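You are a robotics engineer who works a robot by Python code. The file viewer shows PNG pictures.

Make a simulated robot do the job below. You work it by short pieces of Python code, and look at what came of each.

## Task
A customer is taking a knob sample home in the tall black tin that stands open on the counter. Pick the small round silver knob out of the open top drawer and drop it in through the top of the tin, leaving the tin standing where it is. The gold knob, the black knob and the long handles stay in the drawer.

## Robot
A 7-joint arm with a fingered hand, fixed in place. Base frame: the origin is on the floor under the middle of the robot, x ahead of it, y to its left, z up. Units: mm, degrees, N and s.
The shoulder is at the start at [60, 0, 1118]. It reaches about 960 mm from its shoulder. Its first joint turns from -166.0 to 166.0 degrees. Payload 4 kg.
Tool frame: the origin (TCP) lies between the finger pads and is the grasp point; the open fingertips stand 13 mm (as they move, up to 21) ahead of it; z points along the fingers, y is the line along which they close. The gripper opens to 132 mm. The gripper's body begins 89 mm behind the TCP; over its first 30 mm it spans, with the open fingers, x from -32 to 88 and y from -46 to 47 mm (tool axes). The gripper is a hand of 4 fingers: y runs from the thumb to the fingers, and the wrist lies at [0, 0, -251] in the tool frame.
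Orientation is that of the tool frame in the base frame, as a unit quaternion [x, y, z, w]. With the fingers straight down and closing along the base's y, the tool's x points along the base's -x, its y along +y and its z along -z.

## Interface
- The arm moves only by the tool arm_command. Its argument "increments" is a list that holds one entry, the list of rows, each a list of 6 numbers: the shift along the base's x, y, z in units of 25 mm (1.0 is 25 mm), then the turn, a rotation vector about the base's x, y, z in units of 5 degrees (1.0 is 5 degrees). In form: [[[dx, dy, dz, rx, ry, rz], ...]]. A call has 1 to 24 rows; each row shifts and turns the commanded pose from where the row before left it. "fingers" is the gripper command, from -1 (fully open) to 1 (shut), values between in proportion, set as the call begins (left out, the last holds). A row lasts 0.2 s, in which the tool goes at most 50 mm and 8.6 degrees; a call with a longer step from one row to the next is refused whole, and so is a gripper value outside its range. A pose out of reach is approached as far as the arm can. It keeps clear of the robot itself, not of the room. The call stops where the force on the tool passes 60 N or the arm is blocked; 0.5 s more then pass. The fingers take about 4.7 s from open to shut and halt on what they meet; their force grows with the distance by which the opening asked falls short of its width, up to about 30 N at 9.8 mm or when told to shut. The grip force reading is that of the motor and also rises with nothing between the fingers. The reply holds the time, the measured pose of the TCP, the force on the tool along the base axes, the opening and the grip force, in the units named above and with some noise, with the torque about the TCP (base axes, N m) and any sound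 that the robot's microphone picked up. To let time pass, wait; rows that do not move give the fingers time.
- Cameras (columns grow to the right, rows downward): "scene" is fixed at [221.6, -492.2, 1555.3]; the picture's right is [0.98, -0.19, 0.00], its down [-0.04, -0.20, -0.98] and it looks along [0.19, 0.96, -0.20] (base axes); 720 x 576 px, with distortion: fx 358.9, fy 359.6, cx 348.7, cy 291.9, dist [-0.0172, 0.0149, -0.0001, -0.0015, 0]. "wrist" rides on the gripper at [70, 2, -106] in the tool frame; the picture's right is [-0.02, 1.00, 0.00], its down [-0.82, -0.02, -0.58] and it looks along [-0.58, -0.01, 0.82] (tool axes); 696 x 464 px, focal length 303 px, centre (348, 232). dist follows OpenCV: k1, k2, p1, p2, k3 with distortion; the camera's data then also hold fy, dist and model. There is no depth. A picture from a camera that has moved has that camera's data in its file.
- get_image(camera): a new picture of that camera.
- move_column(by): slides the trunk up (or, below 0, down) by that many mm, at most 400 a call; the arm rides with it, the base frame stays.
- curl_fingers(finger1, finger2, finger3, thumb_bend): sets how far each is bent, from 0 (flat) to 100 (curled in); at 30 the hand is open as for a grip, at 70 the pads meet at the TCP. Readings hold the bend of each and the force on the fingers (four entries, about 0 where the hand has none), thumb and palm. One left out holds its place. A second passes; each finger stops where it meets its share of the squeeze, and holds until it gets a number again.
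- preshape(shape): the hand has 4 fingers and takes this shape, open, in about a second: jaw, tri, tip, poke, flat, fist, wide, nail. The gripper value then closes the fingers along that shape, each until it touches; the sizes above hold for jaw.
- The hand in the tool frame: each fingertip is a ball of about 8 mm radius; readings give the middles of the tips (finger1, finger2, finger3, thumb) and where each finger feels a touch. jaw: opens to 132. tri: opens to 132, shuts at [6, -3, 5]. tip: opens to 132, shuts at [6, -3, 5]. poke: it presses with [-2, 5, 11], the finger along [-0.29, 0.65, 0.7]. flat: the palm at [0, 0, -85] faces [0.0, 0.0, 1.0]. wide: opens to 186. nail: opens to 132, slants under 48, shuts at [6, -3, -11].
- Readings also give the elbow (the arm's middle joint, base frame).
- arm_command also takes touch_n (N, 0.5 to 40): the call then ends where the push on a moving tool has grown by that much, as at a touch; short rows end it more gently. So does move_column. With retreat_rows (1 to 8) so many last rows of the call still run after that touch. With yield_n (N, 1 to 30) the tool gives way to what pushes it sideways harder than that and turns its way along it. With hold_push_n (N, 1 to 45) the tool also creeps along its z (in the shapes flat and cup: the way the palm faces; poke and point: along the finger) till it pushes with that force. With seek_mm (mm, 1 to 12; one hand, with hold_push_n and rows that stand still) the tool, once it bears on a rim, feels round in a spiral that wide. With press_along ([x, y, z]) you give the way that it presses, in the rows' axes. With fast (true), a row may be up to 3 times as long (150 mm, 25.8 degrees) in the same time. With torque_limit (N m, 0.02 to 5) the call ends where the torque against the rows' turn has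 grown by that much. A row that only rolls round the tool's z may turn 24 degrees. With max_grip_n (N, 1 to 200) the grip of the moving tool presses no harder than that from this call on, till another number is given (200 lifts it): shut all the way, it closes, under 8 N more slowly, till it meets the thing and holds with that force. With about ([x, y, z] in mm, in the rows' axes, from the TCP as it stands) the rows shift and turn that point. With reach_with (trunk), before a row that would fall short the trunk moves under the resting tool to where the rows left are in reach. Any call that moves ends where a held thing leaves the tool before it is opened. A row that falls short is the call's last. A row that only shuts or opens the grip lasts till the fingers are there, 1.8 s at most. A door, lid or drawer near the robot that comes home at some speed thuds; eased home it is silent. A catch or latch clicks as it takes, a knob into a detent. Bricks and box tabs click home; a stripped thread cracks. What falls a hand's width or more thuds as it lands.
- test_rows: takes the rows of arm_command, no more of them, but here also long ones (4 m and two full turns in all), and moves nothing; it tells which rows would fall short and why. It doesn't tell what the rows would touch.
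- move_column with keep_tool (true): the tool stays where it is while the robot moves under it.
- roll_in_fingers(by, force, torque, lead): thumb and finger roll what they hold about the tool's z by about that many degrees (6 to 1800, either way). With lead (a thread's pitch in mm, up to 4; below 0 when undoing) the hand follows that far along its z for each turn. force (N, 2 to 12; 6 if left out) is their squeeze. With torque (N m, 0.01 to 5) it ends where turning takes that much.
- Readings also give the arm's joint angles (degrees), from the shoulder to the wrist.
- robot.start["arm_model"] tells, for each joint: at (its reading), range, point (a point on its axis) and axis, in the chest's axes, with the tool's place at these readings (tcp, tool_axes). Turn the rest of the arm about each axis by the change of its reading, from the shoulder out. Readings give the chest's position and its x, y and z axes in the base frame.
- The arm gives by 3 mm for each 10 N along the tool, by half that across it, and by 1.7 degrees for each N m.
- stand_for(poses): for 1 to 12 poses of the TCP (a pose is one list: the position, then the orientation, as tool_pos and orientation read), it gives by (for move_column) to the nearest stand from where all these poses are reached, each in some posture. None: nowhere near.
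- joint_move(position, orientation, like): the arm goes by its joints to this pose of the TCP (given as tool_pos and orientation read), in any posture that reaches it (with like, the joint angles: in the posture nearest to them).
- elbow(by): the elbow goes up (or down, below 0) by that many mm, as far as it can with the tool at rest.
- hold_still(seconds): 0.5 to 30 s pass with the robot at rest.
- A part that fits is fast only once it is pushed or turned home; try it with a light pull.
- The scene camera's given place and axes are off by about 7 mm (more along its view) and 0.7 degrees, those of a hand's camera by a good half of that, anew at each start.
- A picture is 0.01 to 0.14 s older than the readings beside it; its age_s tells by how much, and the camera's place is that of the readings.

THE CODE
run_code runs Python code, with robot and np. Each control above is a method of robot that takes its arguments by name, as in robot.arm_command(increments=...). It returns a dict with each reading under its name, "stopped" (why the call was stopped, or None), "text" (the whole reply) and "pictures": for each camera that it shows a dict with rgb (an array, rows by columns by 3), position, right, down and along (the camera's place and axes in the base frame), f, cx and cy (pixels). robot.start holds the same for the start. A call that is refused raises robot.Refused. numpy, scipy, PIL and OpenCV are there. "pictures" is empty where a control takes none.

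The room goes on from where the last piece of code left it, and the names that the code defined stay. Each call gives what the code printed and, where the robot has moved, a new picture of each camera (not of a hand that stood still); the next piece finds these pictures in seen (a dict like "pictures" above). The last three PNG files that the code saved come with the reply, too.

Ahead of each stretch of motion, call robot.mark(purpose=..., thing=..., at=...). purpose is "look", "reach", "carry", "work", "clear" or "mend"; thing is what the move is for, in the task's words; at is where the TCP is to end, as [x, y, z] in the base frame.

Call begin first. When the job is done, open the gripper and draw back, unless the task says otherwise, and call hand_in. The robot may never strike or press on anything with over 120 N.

Request:
begin()

```text
The code runs in /workdir/runs/start0.
t: 0.0
tool_pos: [155.5, 299.9, 1412.0]
orientation: [0.001, 1.0, 0.001, 0.001]
force: [-0.1, -0.4, -1.2]
ft_torque: [-0.02, 0.0, 0.01]
gripper_width: 131.6
grip_force: 0.1
shape: jaw
bend: [30.0, 30.0, 30.0, 30.0]
finger forces: [0.1, 0.0, 0.0, 0.1, 0.1, 0.1]
fingertips: [[18.6, 74.1, 4.7], [-18.2, 73.9, 5.7], [-18.8, -73.9, 4.9], [17.7, -74.5, 4.8]]
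joint angles: [-61.9, -0.9, 10.1, 65.6, 0.2, 115.2, -17.9]
elbow: [68.0, 32.1, 1490.6]
trunk travel left (down, up): [-563.0, 27.0]
chest position: [-1.0, 0.9, 1117.1]
chest axes: [[1.0, 0.0004, -0.0001], [-0.0004, 1.0, -0.0001], [0.0001, 0.0001, 1.0]]
at 0 s; pictures: scene, wrist
```

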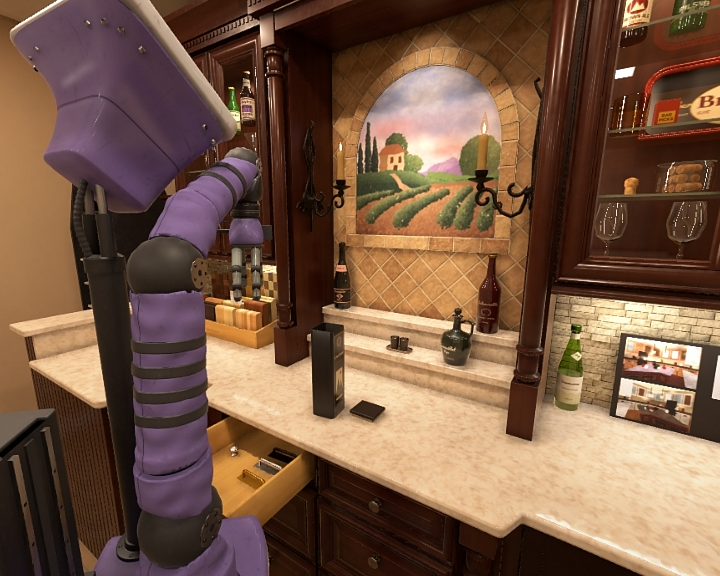

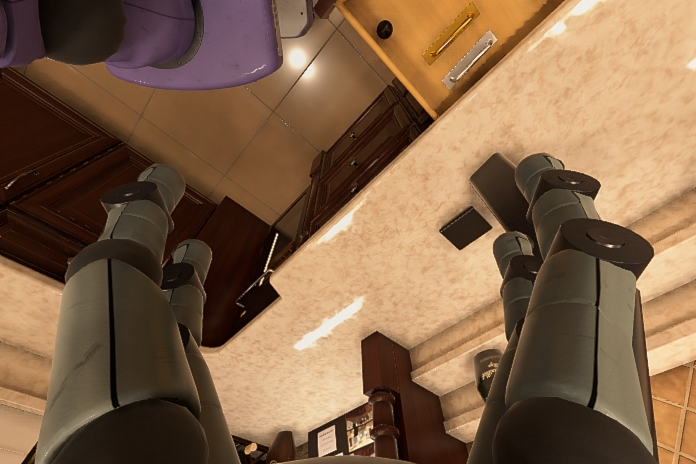

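```python
from PIL import Image
import cv2
s=robot.start
for k,v in s.items():
    if k not in('pictures','text'): print(k,v)
for c,p in s['pictures'].items():
    print(c,{k:v for k,v in p.items() if k!='rgb'})
P0=s['pictures']
def crop(p,box,sc,name):
    im=Image.fromarray(p['rgb']).crop(box); im=im.resize((im.width*sc,im.height*sc),Image.BICUBIC); im.save(name)
crop(P0['scene'],(190,300,410,540),5,'a.png')
crop(P0['wrist'],(320,0,620,270),4,'b.png')
```

```text
stopped None
t 0.0
tool_pos [155.5, 299.9, 1412.0]
orientation [0.001, 1.0, 0.001, 0.001]
force [-0.1, -0.4, -1.2]
ft_torque [-0.02, 0.0, 0.01]
gripper_width 131.6
grip_force 0.1
shape jaw
bend [30.0, 30.0, 30.0, 30.0]
finger forces [0.1, 0.0, 0.0, 0.1, 0.1, 0.1]
fingertips [[18.6, 74.1, 4.7], [-18.2, 73.9, 5.7], [-18.8, -73.9, 4.9], [17.7, -74.5, 4.8]]
joint angles [-61.9, -0.9, 10.1, 65.6, 0.2, 115.2, -17.9]
elbow [68.0, 32.1, 1490.6]
trunk travel left (down, up) [-563.0, 27.0]
chest position [-1.0, 0.9, 1117.1]
chest axes [[1.0, 0.0004, -0.0001], [-0.0004, 1.0, -0.0001], [0.0001, 0.0001, 1.0]]
arm_model {'at': [-61.93, -0.89, 10.13, 65.62, 0.21, 115.16, -17.86], 'range': [[-164.0, 164.0], [-84.0, 118.0], [-147.0, 147.0], [2.0, 147.0], [-164.0, 164.0], [-115.0, 115.0], [-172.0, 172.0]], 'point': [[59.9, -0.1, -165.4], [59.9, -0.1, 0.2], [59.1, -1.6, 111.1], [68.7, 30.5, 370.3], [93.0, 106.3, 449.4], [155.4, 299.6, 545.3], [155.4, 299.8, 475.3]], 'axis': [[0.0001, 0.0001, -1.0], [-0.8824, 0.4706, 0.0], [-0.0074, -0.0138, 0.9999], [-0.9513, 0.3081, -0.0028], [0.2775, 0.8607, 0.4269], [-0.9518, 0.3066, 0.0005], [0.0001, 0.0019, -1.0]], 'slides': [False, False, False, False, False, False, False], 'tcp': [155.4, 300.1, 294.0], 'tool_axes': [[-1.0, -0.0001, -0.0001], [-0.0001, 1.0, 0.0019], [0.0001, 0.0019, -1.0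]]}
scene {'position': array([ 221.6, -492.2, 1555.3]), 'right': array([ 0.9814, -0.1918,  0.    ]), 'down': array([-0.0392, -0.2003, -0.9789]), 'along': array([ 0.1878,  0.9608, -0.2041]), 'f': 358.9, 'cx': 348.7, 'cy': 291.9, 'fy': 359.6, 'dist': array([-0.0172,  0.0149, -0.0001, -0.0015,  0.    ]), 'model': 'radial', 'age_s': 0.022}
wrist {'position': array([  85.3,  302.5, 1517.2]), 'right': array([0.0249, 0.9997, 0.0014]), 'down': array([ 0.8167, -0.0211,  0.5767]), 'along': array([ 0.5765, -0.0132, -0.817 ]), 'f': 302.7, 'cx': 348.0, 'cy': 232.0, 'age_s': 0.052}
at 0 s; pictures: a.png, b.png
```

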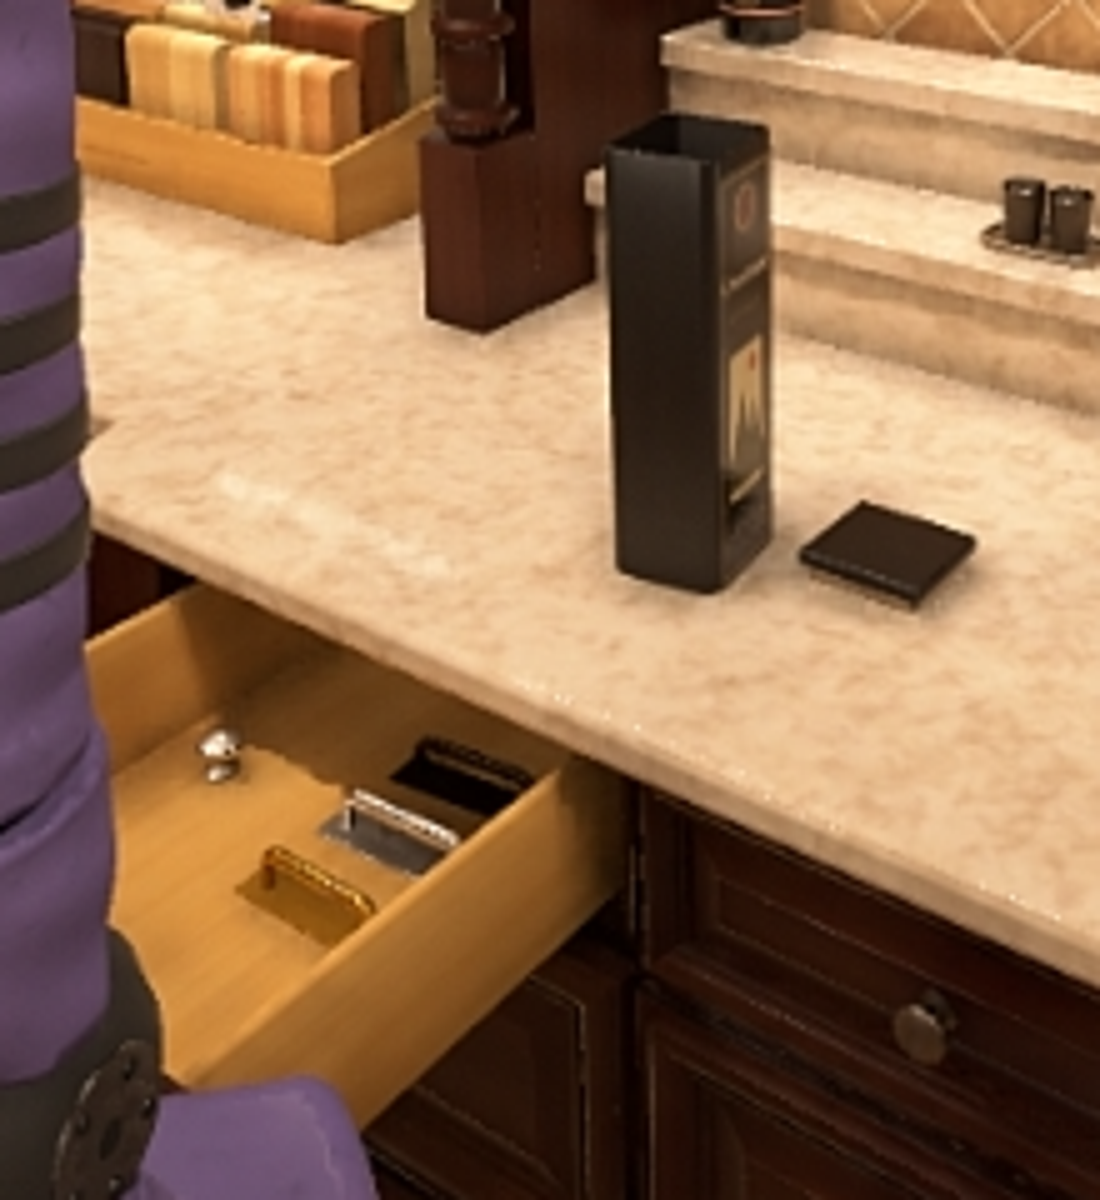

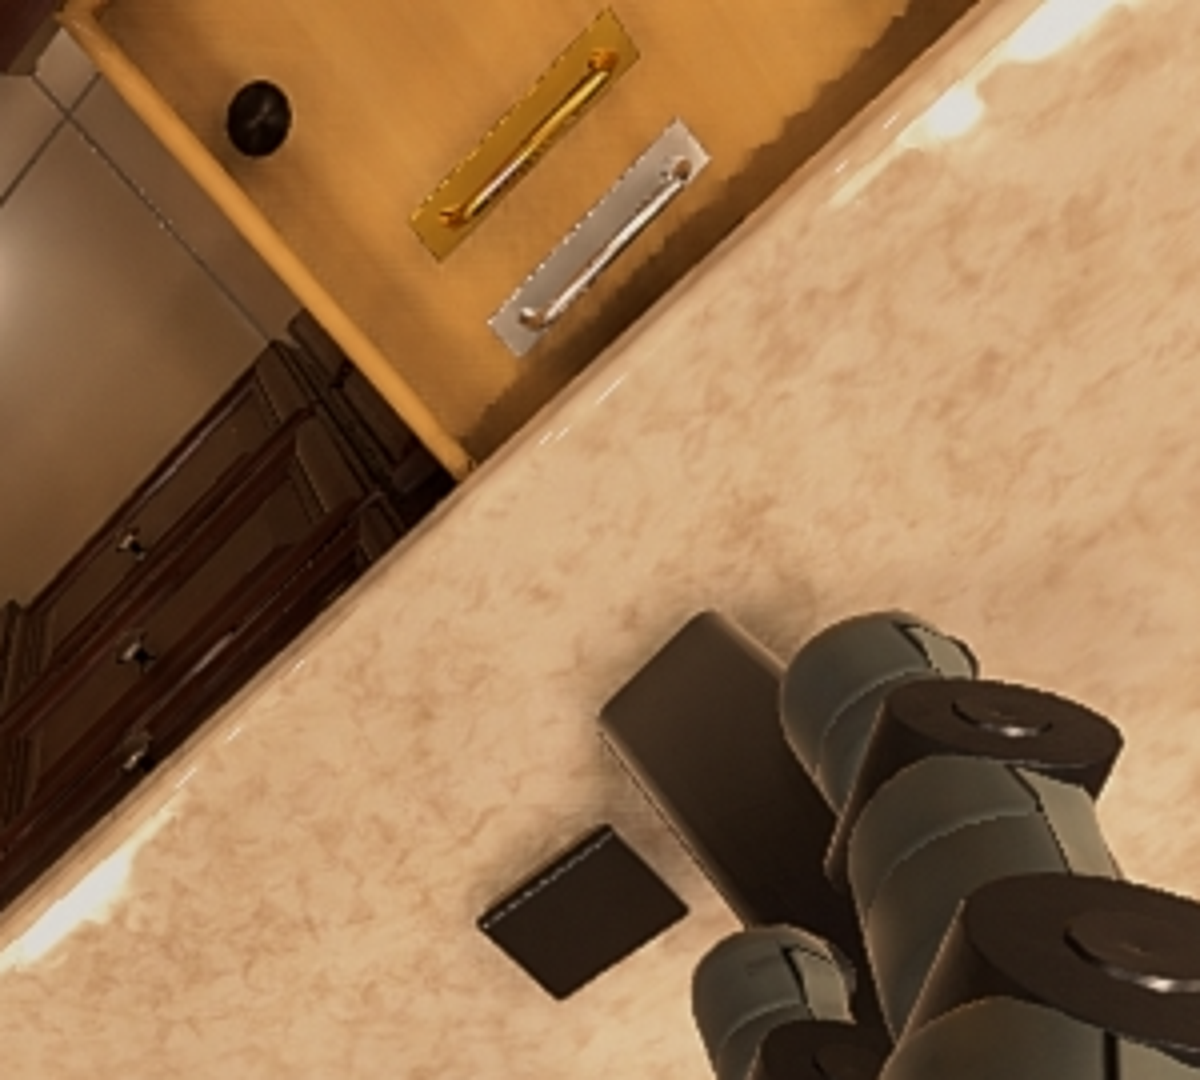

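```python
np.set_printoptions(precision=1,suppress=True)
def ray(p,u,v):
    if 'dist' in p:
        K=np.array([[p['f'],0,p['cx']],[0,p.get('fy',p['f']),p['cy']],[0,0,1]])
        x,y=cv2.undistortPoints(np.array([[[u,v]]],float),K,np.array(p['dist']))[0,0]
    else: x,y=(u-p['cx'])/p['f'],(v-p['cy'])/p['f']
    d=np.array(p['along'])+x*np.array(p['right'])+y*np.array(p['down'])
    return np.array(p['position'],float),d/np.linalg.norm(d)
def tri(*rs):
    A=np.zeros((3,3));b=np.zeros(3)
    for o,d in rs:
        M=np.eye(3)-np.outer(d,d);A+=M;b+=M@o
    X=np.linalg.solve(A,b)
    return X,[round(float(np.linalg.norm(np.cross(X-o,d))),1) for o,d in rs]
def atz(r,z):
    o,d=r; return o+d*(z-o[2])/d[2]
def proj(p,X):
    v=np.array(X,float)-p['position']; x=v@p['right']/(v@p['along']); y=v@p['down']/(v@p['along'])
    if 'dist' in p:
        k1,k2,p1,p2,k3=p['dist'];r2=x*x+y*y
        x,y=x*(1+k1*r2+k2*r2*r2)+2*p1*x*y+p2*(r2+2*x*x), y*(1+k1*r2+k2*r2*r2)+p1*(r2+2*y*y)+2*p2*x*y
    return np.array([p['cx']+p['f']*x,p['cy']+p.get('fy',p['f'])*y])
S=lambda u,v: ray(P0['scene'],190+u/5-.5,300+v/5-.5)
W=lambda u,v: ray(P0['wrist'],320+u/4-.5,v/4-.5)
for n,a,b in [('lid1',(800,551),(610,826)),('lid2',(915,600),(477,921)),('lid3',(976,540),(560,1000)),('lid4',(864,502),(689,910)),('gold',(236,889),(610,8)),('silv',(318,829),(678,119)),('tinbase near',(712,594),(598,716)),('tinbase left',(617,570),(708,610)),('knob dr',(922,1030),(128,545)),('goldtop',(272,852),(603,62)),('silvtop',(353,795),(685,172))]:
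    print(n,*tri(S(*a),W(*b)))
for z in (760,780,800,820): print(z,atz(S(222,775),z),atz(S(220,745),z+22))
```

```text
lid1 [433.3 571.2 931.6] [1.2, 1.2]
lid2 [496.5 507.1 928. ] [3.0, 3.0]
lid3 [554.4 565.6 931.3] [3.4, 3.4]
lid4 [491.1 629.5 930.7] [2.1, 2.1]
gold [ 63.  556.8 742.7] [0.6, 0.6]
silv [111.1 601.9 745.2] [0.6, 0.6]
tinbase near [372.7 557.2 915.9] [1.9, 1.9]
tinbase left [315.5 602.6 913.4] [2.1, 2.1]
knob dr [387.7 307.5 773.3] [63.5, 63.5]
goldtop [ 86.5 548.3 772.3] [0.5, 0.5]
silvtop [134.3 603.  766.6] [0.1, 0.1]
760 [ 44.4 650.7 760. ] [ 44.3 652.4 782. ]
780 [ 48.9 622.  780. ] [ 48.9 622.8 802. ]
800 [ 53.3 593.3 800. ] [ 53.5 593.2 822. ]
820 [ 57.8 564.5 820. ] [ 58.1 563.6 842. ]
at 0 s; pictures: none, as the robot has not moved
```

```python
print('edge wrist',[atz(W(*a),900) for a in [(0,915),(462,483),(975,0)]])
print('edge scene top',[atz(S(*a),915) for a in [(95,505),(600,738),(1100,955)]])
print('edge scene bottom',[atz(S(*a),885) for a in [(95,530),(600,765),(1100,990)]])
for z in (830,850,865):
  print('wall',z,[atz(W(*a),z) for a in [(75,20),(462,468)]],[atz(S(*a),z) for a in [(200,1085),(575,765)]],'far',[atz(S(*a),z) for a in [(90,643),(200,587)]])
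print('knob',atz(S(222,775),742),atz(S(220,745),767))
print('tin base',[atz(S(*a),915) for a in [(617,570),(712,594),(772,540)]])
for z in (1190,1200,1210,1220): print(z,[atz(S(*a),z) for a in [(607,148),(708,163),(770,127),(668,113)]])
crop(P0['scene'],(215,430,255,470),20,'a.png')
crop(P0['scene'],(300,310,360,350),16,'b.png')
crop(P0['scene'],(120,0,420,380),3,'c.png')
```

```text
edge wrist [array([507.6, 222.3, 900. ]), array([254.5, 471.5, 900. ]), array([ 69.1, 652.5, 900. ])]
edge scene top [array([-44.5, 755.6, 915. ]), array([286.5, 420.8, 915. ]), array([507.4, 207.7, 915. ])]
edge scene bottom [array([-50.3, 775.7, 885. ]), array([287.4, 438.4, 885. ]), array([512.7, 218.7, 885. ])]
wall 830 [array([ 64.4, 286.3, 830. ]), array([265.6, 489.6, 830. ])] [array([ 76.8, 304.9, 830. ]), array([277.3, 517.8, 830. ])] far [array([-47.7, 717.2, 830. ]), array([ 19.1, 778.1, 830. ])]
wall 850 [array([ 65. , 286.7, 850. ]), array([260.4, 484.1, 850. ])] [array([ 80.8, 282.9, 850. ]), array([275.8, 490. , 850. ])] far [array([-40.2, 683.9, 850. ]), array([ 24.7, 743. , 850. ])]
wall 865 [array([ 65.4, 287.1, 865. ]), array([256.4, 480. , 865. ])] [array([ 83.8, 266.4, 865. ]), array([274.6, 469.1, 865. ])] far [array([-34.7, 658.9, 865. ]), array([ 28.9, 716.8, 865. ])]
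knob [ 40.4 676.6 742. ] [ 40.9 674.6 767. ]
tin base [array([313.2, 598. , 915. ]), array([371.1, 556.9, 915. ]), array([421.6, 616. , 915. ])]
1190 [array([ 317.8,  656.5, 1190. ]), array([ 379.2,  612. , 1190. ]), array([ 432.9,  682.4, 1190. ]), array([ 367.7,  729.7, 1190. ])]
1200 [array([ 315.2,  625.1, 1200. ]), array([ 374.9,  581.8, 1200. ]), array([ 427.1,  650.3, 1200. ]), array([ 363.7,  696.2, 1200. ])]
1210 [array([ 312.5,  593.6, 1210. ]), array([ 370.6,  551.6, 1210. ]), array([ 421.3,  618.1, 1210. ]), array([ 359.7,  662.8, 1210. ])]
1220 [array([ 309.9,  562.2, 1220. ]), array([ 366.3,  521.4, 1220. ]), array([ 415.5,  586. , 1220. ]), array([ 355.7,  629.3, 1220. ])]
at 0 s; pictures: a.png, b.png, c.png
```

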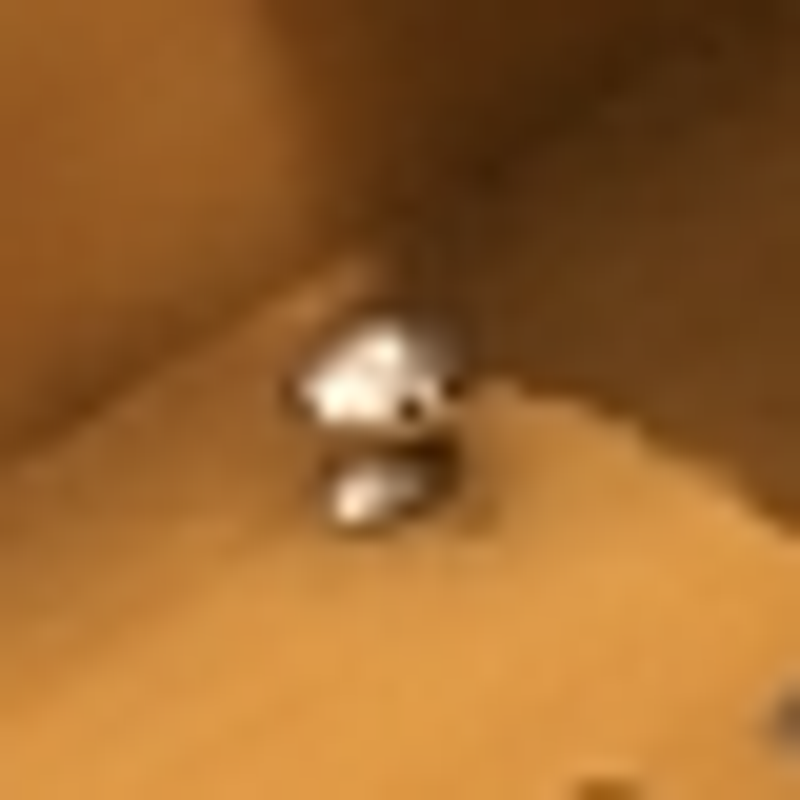

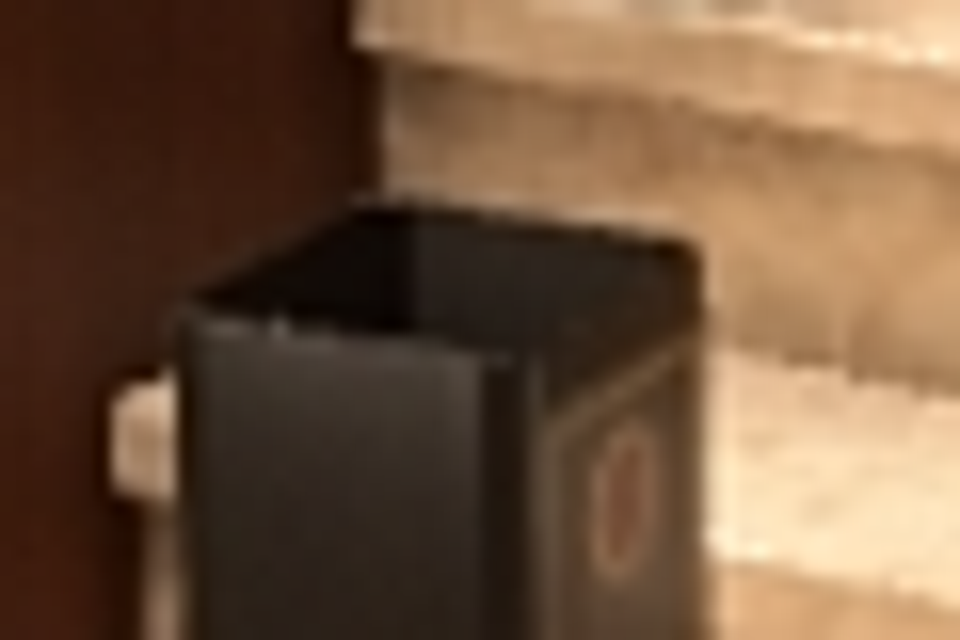

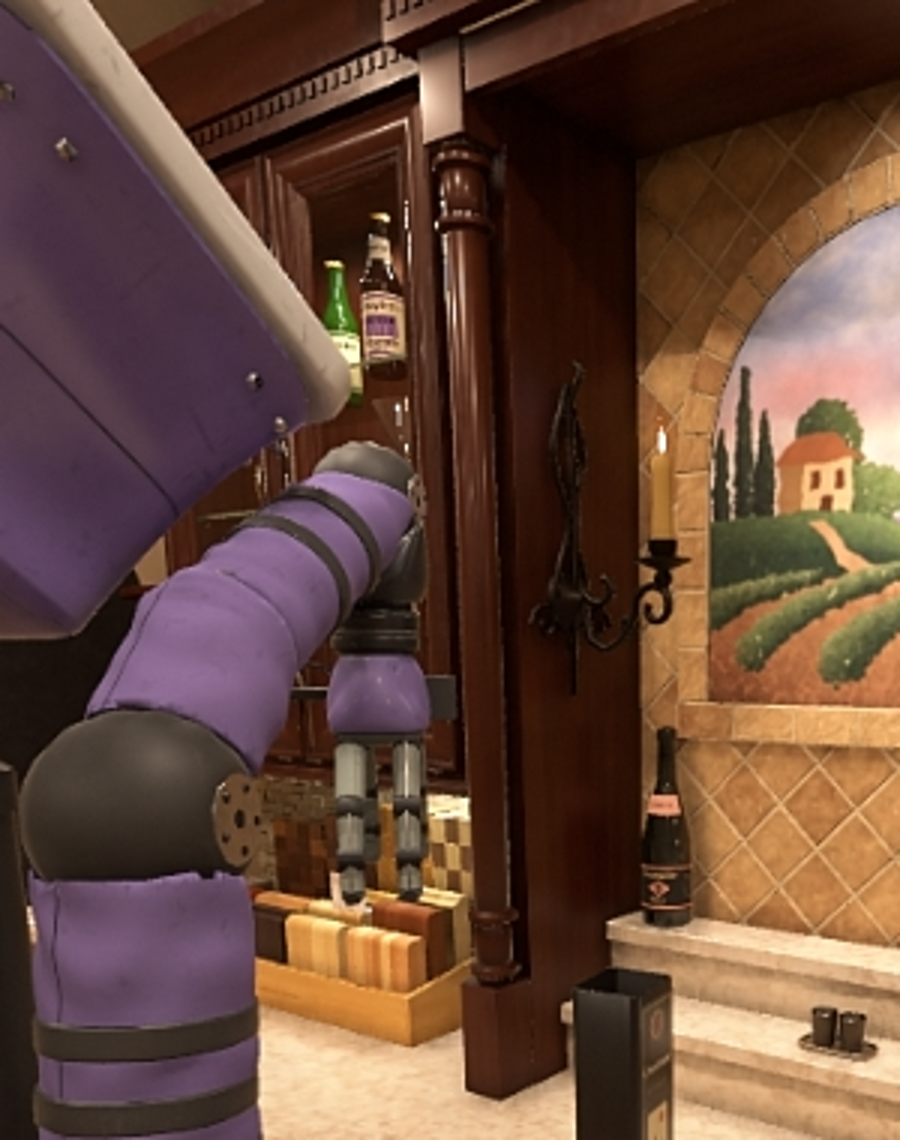

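```python
from scipy.spatial.transform import Rotation as Rot, Slerp
U=np.array([1,1,0])/2**.5; Wd=np.array([-1,1,0])/2**.5; Z=np.array([0,0,1.])
uw=lambda X: np.array([X@U,X@Wd,X[2]])
xyz=lambda u,w,z: u*U+w*Wd+z*Z
R0=Rot.from_quat([0,1,0,0])
def ori(yaw,tilt,side=0):
    return Rot.from_euler('z',yaw,degrees=True)*Rot.from_euler('x',side,degrees=True)*Rot.from_euler('y',-tilt,degrees=True)*R0
def rows_from(ps,Rs):
    return [[*((ps[i+1]-ps[i])/25).tolist(),*(np.degrees((Rs[i+1]*Rs[i].inv()).as_rotvec())/5).tolist()] for i in range(len(ps)-1)]
def line(r,p1,R1,n,ease=True):
    p0=np.array(r['tool_pos']);Ra=Rot.from_quat(r['orientation'])
    t=np.linspace(0,1,n+1); 
    if ease: t=0.75*(3*t*t-2*t**3)+0.25*t
    t=np.clip(t,0,1)
    sl=Slerp([0,1],Rot.concatenate([Ra,R1]))
    return rows_from([p0+(np.array(p1)-p0)*k for k in t],[sl(k) for k in t])
def show(r): print(r['text'])
Rg=ori(45,22); print(Rg.as_matrix().round(2).tolist())
pre=xyz(430,435,945); print(pre)
rows=line(robot.start,pre,Rg,20)
print(robot.test_rows(increments=[rows])['text'])
print(robot.test_rows(increments=[rows+[[*((xyz(507,450,760)-pre)/25),0,0,0]]])['text'])
print(robot.stand_for(poses=[[*xyz(507,450,760),*Rg.as_quat()],[367,607,1240,*ori(45,0).as_quat()],[367,607,1280,*Rg.as_quat()]])['text'])
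crop(P0['scene'],(205,140,305,310),7,'a.png')
```

```text
[[-0.66, -0.71, 0.26], [-0.66, 0.71, 0.26], [-0.37, 0.0, -0.93]]
[ -3.5 611.6 945. ]
every row is in reach
fingertips at the last pose, as now bent (base frame): [[-66.0, 654.0, 933.0], [-43.0, 677.0, 947.0], [62.0, 573.0, 947.0], [38.0, 549.0, 934.0]]
every row is in reach
fingertips at the last pose, as now bent (base frame): [[-23.0, 719.0, 748.0], [1.0, 743.0, 762.0], [106.0, 638.0, 762.0], [82.0, 614.0, 749.0]]
by: None
at 0 s; pictures: scene, wrist, a.png
```

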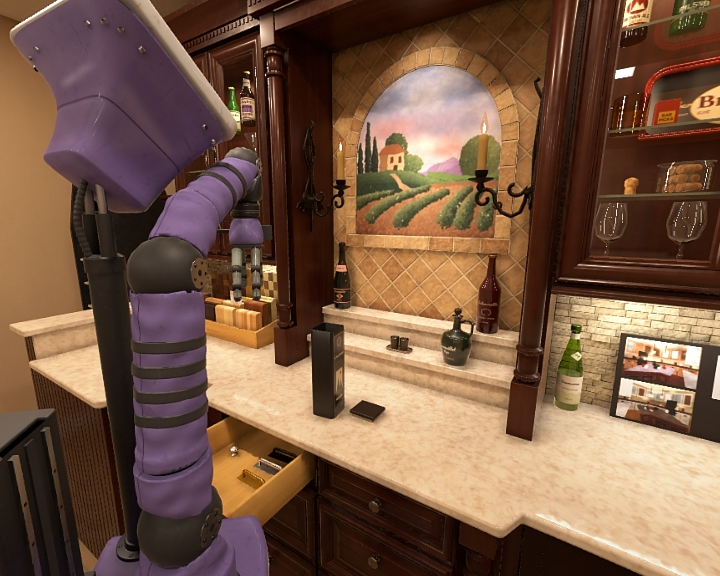

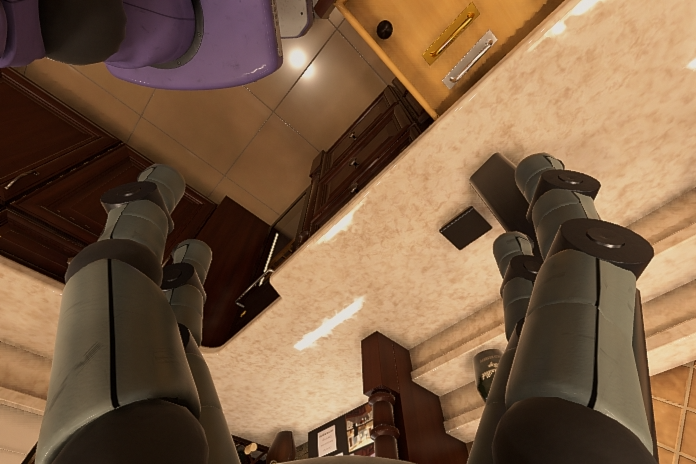

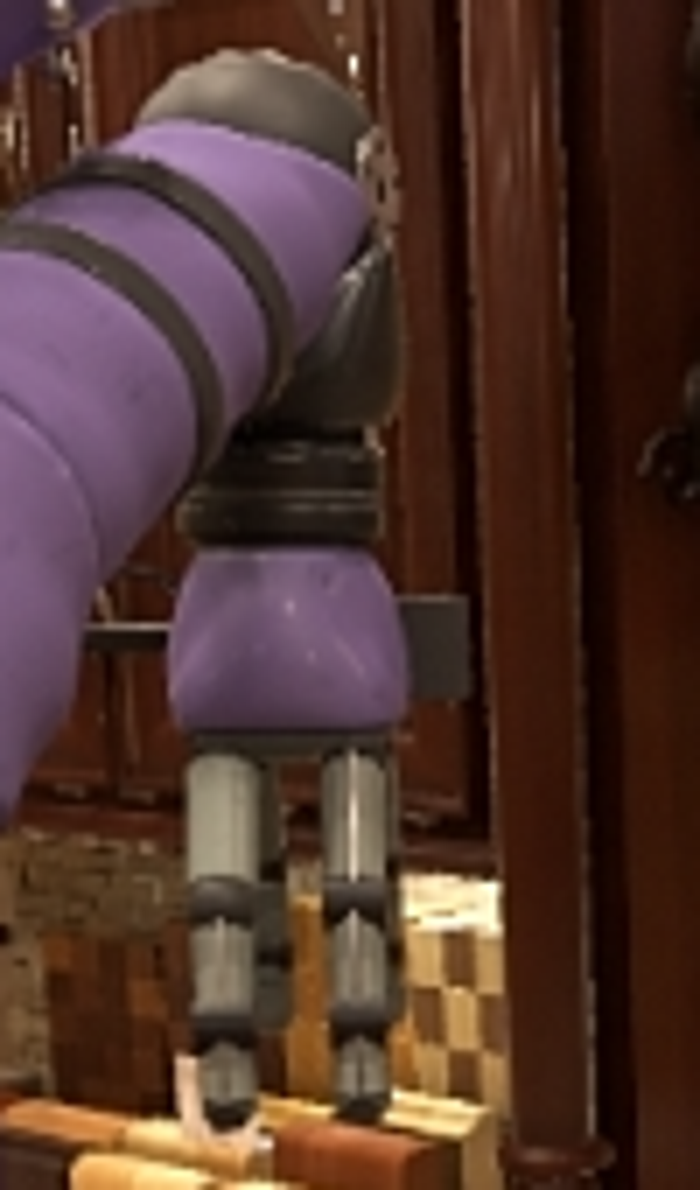

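```python
for q in [(412,597),(470,597),(470,697)]:
    o,d=ray(P0['scene'],205+q[0]/7-.5,140+q[1]/7-.5); print(o+d*(285-o[1])/d[1]-np.array(robot.start['tool_pos']))
Rg=ori(45,30)
print(robot.stand_for(poses=[[*xyz(507,450,760),*Rg.as_quat()],[367,607,1255,*Rg.as_quat()]])['text'])
pre=xyz(410,438,930)
rows=line(robot.start,pre,Rg,20)
t=robot.test_rows(increments=[rows])['text'];print(t)
if t.startswith('every row'):
    robot.mark(purpose='reach',thing='small round silver knob',at=[40,676,762])
    r=robot.arm_command(increments=[rows],fingers=0.15); show(r)
```

```text
[ 37.6 -14.9 127.5]
[ 54.4 -14.9 127.4]
[ 53.2 -14.9  97.9]
by: 0.0
every row is in reach
fingertips at the last pose, as now bent (base frame): [[-81.0, 643.0, 917.0], [-59.0, 665.0, 935.0], [46.0, 561.0, 935.0], [24.0, 539.0, 917.0]]
t: 4.5
tool_pos: [-23.0, 600.7, 929.6]
orientation: [-0.371, 0.892, 0.098, 0.239]
force: [0.8, -0.6, 0.2]
ft_torque: [-0.02, 0.02, 0.03]
gripper_width: 55.8
grip_force: 0.3
shape: jaw
bend: [53.0, 53.0, 53.0, 53.0]
finger forces: [0.1, 0.0, 0.0, 0.1, 0.1, 0.1]
fingertips: [[17.6, 35.3, 5.2], [-17.7, 36.2, 4.2], [-18.2, -36.2, 5.3], [18.2, -35.3, 5.0]]
joint angles: [-98.3, 44.5, 14.7, 92.3, -57.4, 44.9, 15.3]
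elbow: [9.5, 280.3, 1357.2]
joints allow a turn about the tool's z of: [40.0, -190.0]
trunk travel left (down, up): [-563.0, 27.0]
chest position: [-1.4, 0.9, 1116.7]
chest axes: [[1.0, 0.001, -0.0004], [-0.001, 1.0, -0.0001], [0.0004, 0.0001, 1.0]]
at 4 s; pictures: scene, wrist
```

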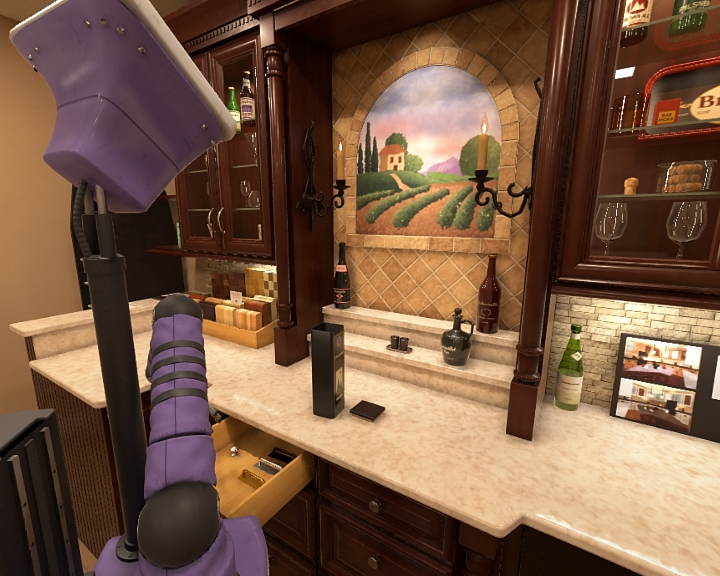

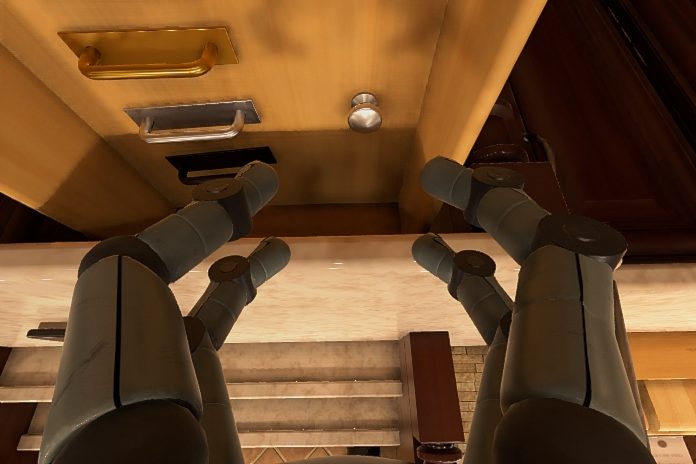

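```python
P1=dict(seen); r1=r
print({k:(np.round(v,4).tolist() if k!='model' else v) for k,v in P1['wrist'].items() if k!='rgb'})
crop(P1['wrist'],(335,80,395,140),14,'a.png')
crop(P1['wrist'],(40,0,320,200),4,'b.png')
crop(P1['wrist'],(320,0,600,290),4,'c.png')
```

```text
{'position': [-104.0, 520.6, 987.0], 'right': [-0.6924, 0.7214, 0.0137], 'down': [0.3118, 0.2819, 0.9073], 'along': [0.6507, 0.6326, -0.4201], 'f': 302.7, 'cx': 348.0, 'cy': 232.0, 'age_s': 0.047}
at 4 s; pictures: a.png, b.png, c.png
```

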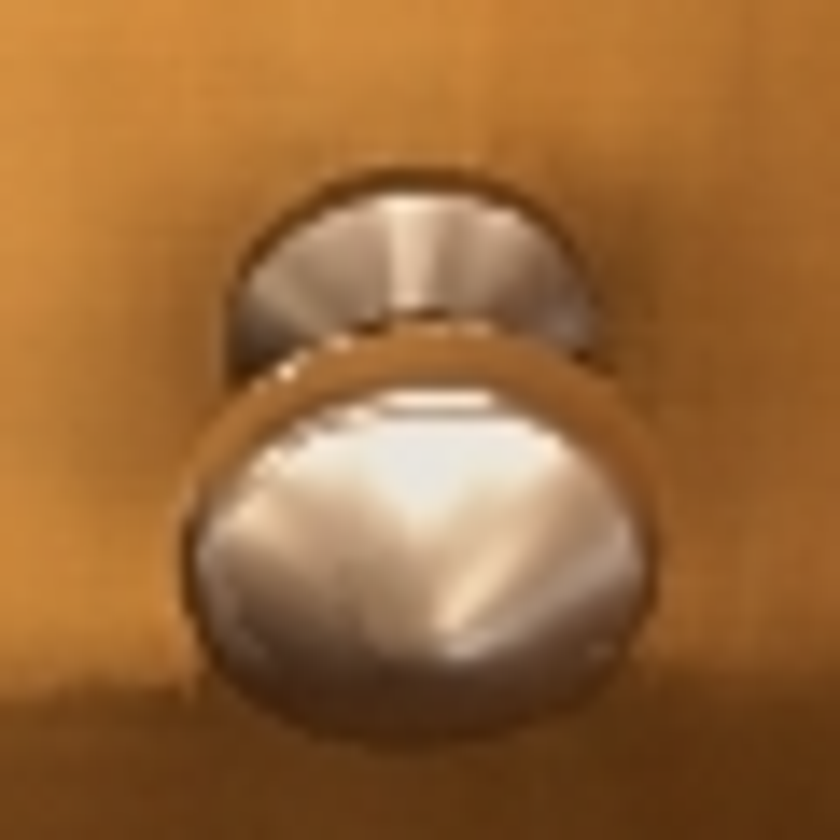

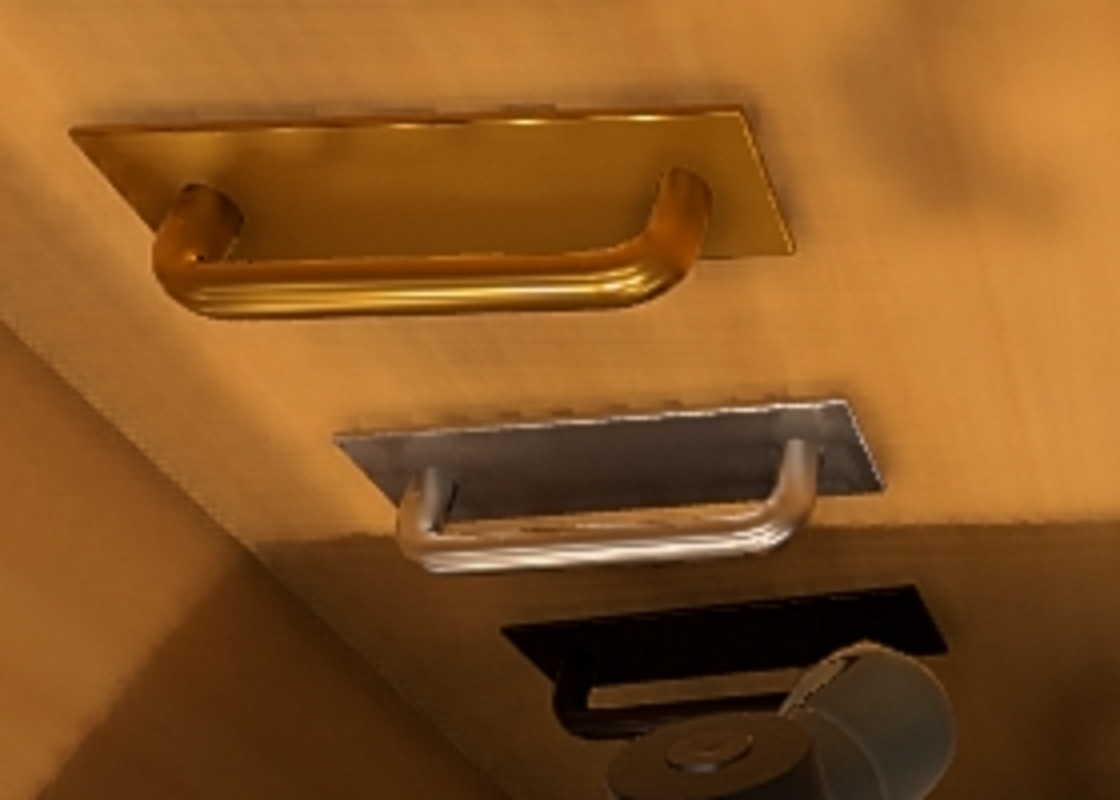

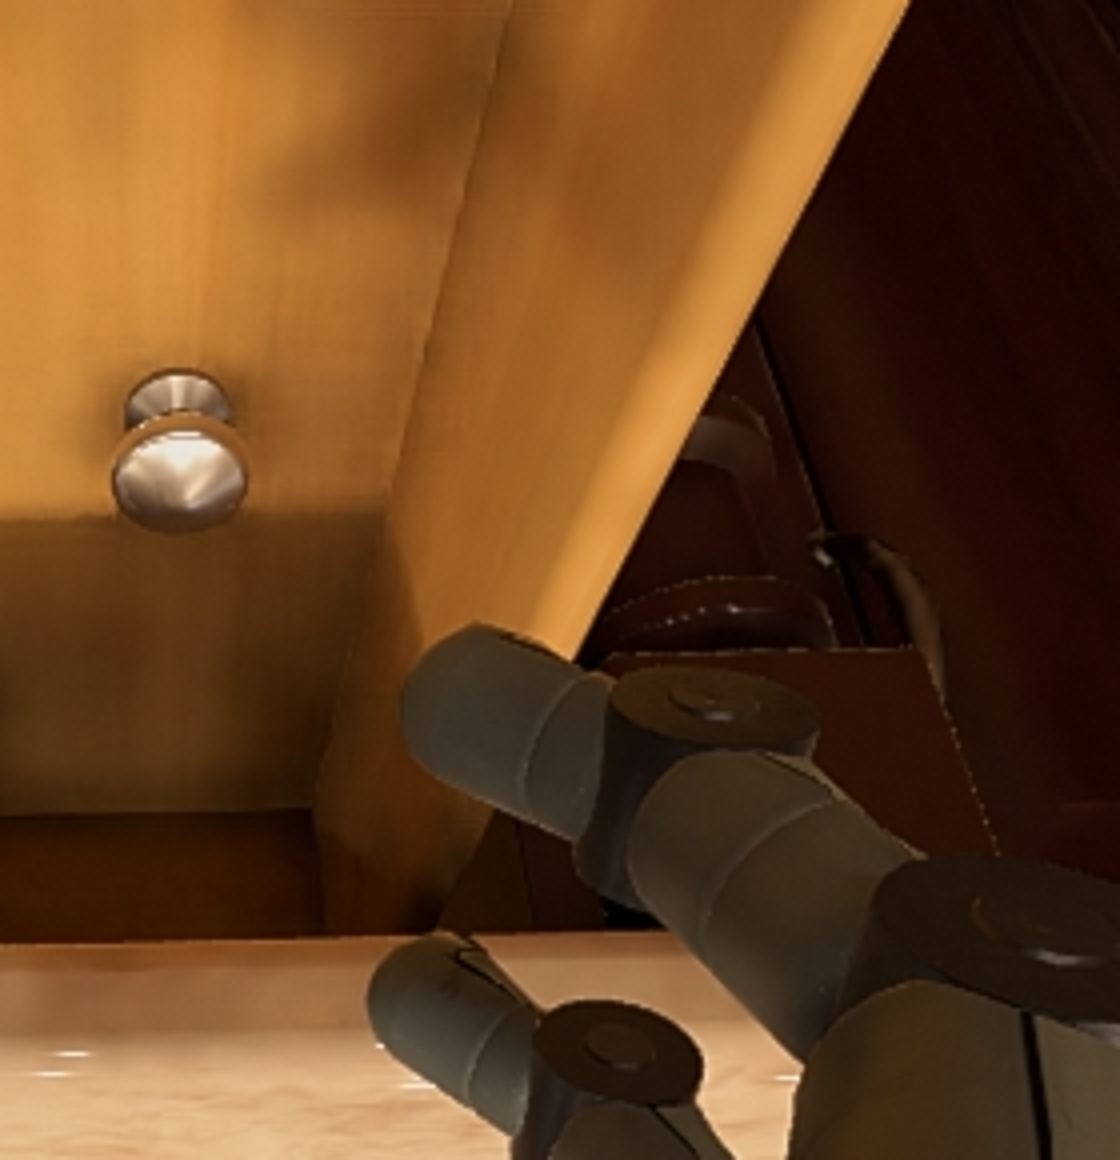

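```python
A1=lambda u,v: ray(P1['wrist'],335+u/14-.5,80+v/14-.5)
B1=lambda u,v: ray(P1['wrist'],40+u/4-.5,v/4-.5)
C1=lambda u,v: ray(P1['wrist'],320+u/4-.5,v/4-.5)
for n,a,b in [('g',(610,8),(742,108)),('g',(640,55),(795,252)),('g',(409,222),(69,131)),('s',(678,119),(846,401)),('s',(710,160),(885,488)),('s',(488,323),(333,437))]:
    X,e=tri(W(*a),B1(*b)); print(n,uw(X),e)
Sk=lambda u,v: ray(P0['scene'],215+u/20-.5,430+v/20-.5)
X,e=tri(Sk(378,378),A1(420,535));print('head',X,uw(X),e)
X,e=tri(Sk(385,485),A1(413,325));print('base',X,uw(X),e)
for zf in (738,742,746):
    print(zf,'base',[uw(atz(A1(*a),zf)) for a in [(225,325),(602,325),(413,168)]])
    print('   head',[uw(atz(A1(*a),zf+21)) for a in [(180,545),(660,545),(420,535)]], 'apex',uw(atz(A1(425,625),zf+30)))
    print('   wallfoot',[uw(atz(C1(*a),zf)) for a in [(512,0),(388,510),(314,808)]])
for z in (840,850,860): print('walltop outer',z,[uw(atz(C1(*a),z)) for a in [(910,0),(577,658)]],'inner',[uw(atz(C1(*a),z)) for a in [(830,0),(535,630)]])
for z in (875,885,895): print('edge bottom',z,[uw(atz(ray(P1['wrist'],*a),z)) for a in [(0,243),(320,236),(480,232.5)]])
print('edge top',[uw(atz(ray(P1['wrist'],*a),915)) for a in [(338,263),(333,268)]])
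print('wrist0 edge',[uw(atz(W(*a),900)) for a in [(0,915),(462,483),(975,0)]])
# finger knuckle outer extents in tool frame
Rt=Rot.from_quat(r1['orientation']); 
for a in [(626,245),(580,232),(525,180),(497,175),(78,268)]:
    o,d=ray(P1['wrist'],*a); o=Rt.inv().apply(o-r1['tool_pos']); d=Rt.inv().apply(d); print(a,o+d*(28-o[0])/d[0])
```

```text
g [437.7 347.9 745.1] [0.6, 0.6]
g [466.  347.8 746.3] [0.2, 0.2]
g [437.5 218.3 746.9] [0.9, 0.9]
s [504.5 346.6 746.5] [0.3, 0.3]
s [532.9 348.3 746.5] [0.1, 0.1]
s [510.5 218.1 747.9] [0.3, 0.3]
head [ 40.  685.  762.6] [512.7 456.1 762.6] [2.0, 2.0]
base [ 40.2 685.6 741.4] [513.2 456.4 741.4] [2.5, 2.5]
738 base [array([519.2, 443.1, 738. ]), array([520.1, 470.6, 738. ]), array([506. , 456.4, 738. ])]
   head [array([519.4, 439.6, 759. ]), array([520.5, 473.6, 759. ]), array([519. , 456.5, 759. ])] apex [518.4 456.5 768. ]
   wallfoot [array([427., 516., 738.]), array([555.4, 516.8, 738. ]), array([719.2, 517.2, 738. ])]
742 base [array([515.6, 443.1, 742. ]), array([516.4, 470.1, 742. ]), array([502.6, 456.2, 742. ])]
   head [array([515.4, 439.6, 763. ]), array([516.6, 473. , 763. ]), array([515.1, 456.3, 763. ])] apex [514.3 456.3 772. ]
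   wallfoot [array([424.9, 514.8, 742. ]), array([551.2, 515.6, 742. ]), array([712.4, 516. , 742. ])]
746 base [array([511.9, 443.1, 746. ]), array([512.8, 469.7, 746. ]), array([499.2, 456. , 746. ])]
   head [array([511.5, 439.6, 767. ]), array([512.6, 472.5, 767. ]), array([511.2, 456. , 767. ])] apex [510.2 456.  776. ]
   wallfoot [array([422.8, 513.6, 746. ]), array([547. , 514.4, 746. ]), array([705.6, 514.8, 746. ])]
walltop outer 840 [array([374. , 529.3, 840. ]), array([489.6, 530.6, 840. ])] inner [array([373.7, 520.5, 840. ]), array([480.7, 519.7, 840. ])]
walltop outer 850 [array([368.6, 523.3, 850. ]), array([476.4, 524.5, 850. ])] inner [array([368.4, 515.1, 850. ]), array([468.1, 514.4, 850. ])]
walltop outer 860 [array([363.2, 517.4, 860. ]), array([463.1, 518.5, 860. ])] inner [array([363. , 509.8, 860. ]), array([455.4, 509.1, 860. ])]
edge bottom 875 [array([544.5, 118.4, 875. ]), array([543.8, 412.8, 875. ]), array([543.5, 556.5, 875. ])]
edge bottom 885 [array([522.2, 147.2, 885. ]), array([521.6, 415.4, 885. ]), array([521.3, 546.3, 885. ])]
edge bottom 895 [array([499.9, 176.1, 895. ]), array([499.3, 417.9, 895. ]), array([499.1, 536. , 895. ])]
edge top [array([503.3, 431.1, 915. ]), array([514.7, 426.7, 915. ])]
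wrist0 edge [array([ 516.2, -201.7,  900. ]), array([513.3, 153.5, 900. ]), array([510.2, 412.5, 900. ])]
(626, 245) [ 28.   60.4 -54.5]
(580, 232) [ 28.   53.7 -49.3]
(525, 180) [ 28.   54.2 -21.6]
(497, 175) [ 28.   47.3 -17.5]
(78, 268) [ 28.  -58.1 -57.9]
at 4 s; pictures: none, as the robot has not moved
```

```python
Rg=ori(55,39,6)
print('axes uw',[uw(Rg.as_matrix()[:,i]).round(3).tolist() for i in range(3)])
PIN=np.array([18,0,5.])
K=xyz(512,455,757.5)
G=K-Rg.apply(PIN); print('G',G,uw(G))
def boxpts(lo,hi,n=9):
    g=np.meshgrid(*[np.linspace(a,b,n) for a,b in zip(lo,hi)]);return np.stack([x.ravel() for x in g],1)
parts={'body':boxpts([-37,-47,-138],[37,47,-85]),'box':boxpts([-56,-28,-135],[-35,28,-95]),'cam':boxpts([50,-25,-125],[88,25,-89]),'knuck':boxpts([-28,-61,-55],[28,61,-45]),'j3':boxpts([-27,-52,-22],[27,52,-12]),'wrist':boxpts([-45,-45,-290],[45,45,-138])}
def clear(p,R):
    out={}
    for n,q in parts.items():
        X=R.apply(q)+p; u=X@U;w=X@Wd;z=X[:,2]
        dc=np.hypot(np.maximum(510-u,0),np.maximum(np.maximum(887-z,z-916),0)).min()
        dw=np.hypot(np.maximum(514-w,0),np.maximum(z-852,0)).min()
        out[n]=(round(dc),round(dw),round(z.min()-744))
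    return out
print(clear(G,Rg))
pre2=G-Rg.apply([0,0,55])
p0=np.array(r['tool_pos']);sl=Slerp([0,1],Rot.concatenate([Rot.from_quat(r['orientation']),Rg]))
for k in (0,.33,.66,1): print(k,clear(p0+(pre2-p0)*k,sl(k)))
rows=line(r,pre2,Rg,8)
print(robot.test_rows(increments=[rows+[[*((G-pre2)/25),0,0,0]]])['text'])
```

```text
axes uw [[-0.777, -0.07, -0.626], [-0.173, 0.979, 0.105], [0.606, 0.189, -0.773]]
G [ 47.8 691.7 772.6] [523.  455.3 772.6]
{'body': (20, 28, 66), 'box': (3, 50, 121), 'cam': (108, 55, 40), 'knuck': (49, 5, 40), 'j3': (75, 8, 16), 'wrist': (28, 44, 102)}
0 {'body': (154, 135, 241), 'box': (159, 183, 285), 'cam': (200, 121, 219), 'knuck': (120, 103, 210), 'j3': (92, 77, 182), 'wrist': (204, 177, 283)}
0.33 {'body': (109, 98, 198), 'box': (115, 148, 246), 'cam': (165, 87, 174), 'knuck': (77, 66, 168), 'j3': (56, 43, 141), 'wrist': (158, 138, 238)}
0.66 {'body': (66, 64, 154), 'box': (71, 114, 205), 'cam': (137, 66, 129), 'knuck': (44, 31, 126), 'j3': (29, 22, 100), 'wrist': (112, 101, 192)}
1 {'body': (35, 43, 109), 'box': (30, 84, 164), 'cam': (115, 65, 82), 'knuck': (28, 18, 82), 'j3': (39, 19, 58), 'wrist': (68, 71, 145)}
every row is in reach
fingertips at the last pose, as now bent (base frame): [[14.0, 704.0, 762.0], [32.0, 725.0, 784.0], [91.0, 684.0, 777.0], [73.0, 663.0, 754.0]]
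at 4 s; pictures: scene, wrist
```

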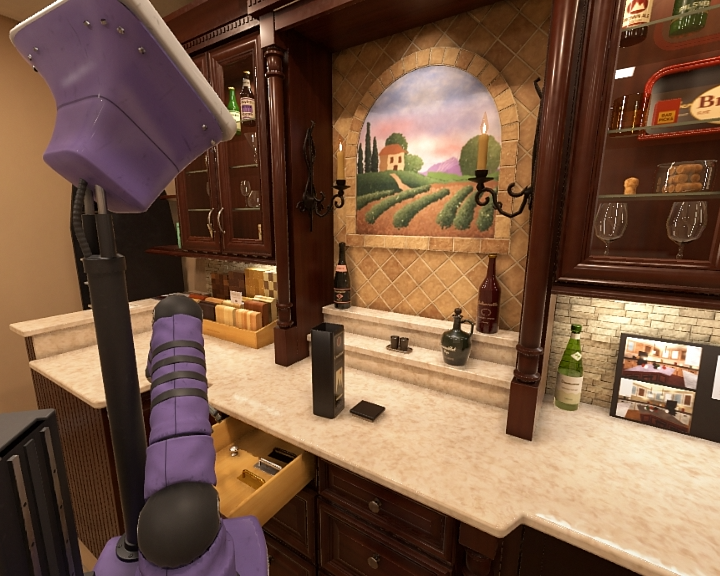

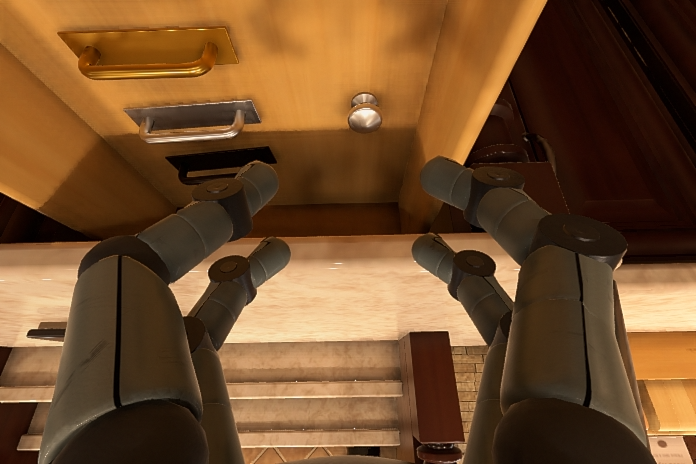

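```python
Rg=ori(55,41.5,6)
G=K-Rg.apply(PIN); print(uw(G),clear(G,Rg))
pre2=G-Rg.apply([0,0,50])
# rows continue from the commanded pose
cmd={'tool_pos':pre,'orientation':ori(45,30).as_quat()}
print('cmd-meas',pre-np.array(r['tool_pos']))
rows=line(r,pre2,Rg,8)
robot.mark(purpose='reach',thing='small round silver knob',at=G.round().tolist())
r=robot.arm_command(increments=[rows],fingers=0.27); show(r); print(pre2,uw(pre2),uw(np.array(r['tool_pos'])))
```

```text
[522.3 455.2 773.1] {'body': (25, 28, 63), 'box': (7, 51, 120), 'cam': (113, 55, 35), 'knuck': (50, 6, 38), 'j3': (74, 9, 15), 'wrist': (34, 44, 98)}
cmd-meas [ 3.2 -1.1  0.4]
t: 7.3
tool_pos: [36.3, 659.5, 811.8]
orientation: [-0.413, 0.838, 0.208, 0.291]
force: [0.7, -0.6, -0.2]
ft_torque: [0.02, 0.0, 0.01]
gripper_width: 47.3
grip_force: 0.1
shape: jaw
bend: [56.0, 56.0, 56.0, 56.0]
finger forces: [0.1, 0.1, 0.1, 0.0, 0.0, 0.0]
fingertips: [[17.6, 31.5, 4.7], [-18.2, 32.0, 5.2], [-18.5, -32.5, 5.0], [17.1, -31.5, 6.5]]
joint angles: [-103.6, 59.3, -3.0, 93.1, -103.7, 24.2, 58.1]
elbow: [-17.2, 327.3, 1272.5]
joints allow a turn about the tool's z of: [170.0, -10.0]
trunk travel left (down, up): [-563.0, 27.0]
chest position: [-0.6, 1.0, 1116.7]
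chest axes: [[1.0, -0.0002, -0.0003], [0.0002, 1.0, -0.0001], [0.0003, 0.0001, 1.0]]
[ 31.7 661.8 810.3] [490.4 445.5 810.3] [492.  440.7 811.8]
at 7 s; pictures: scene, wrist
```

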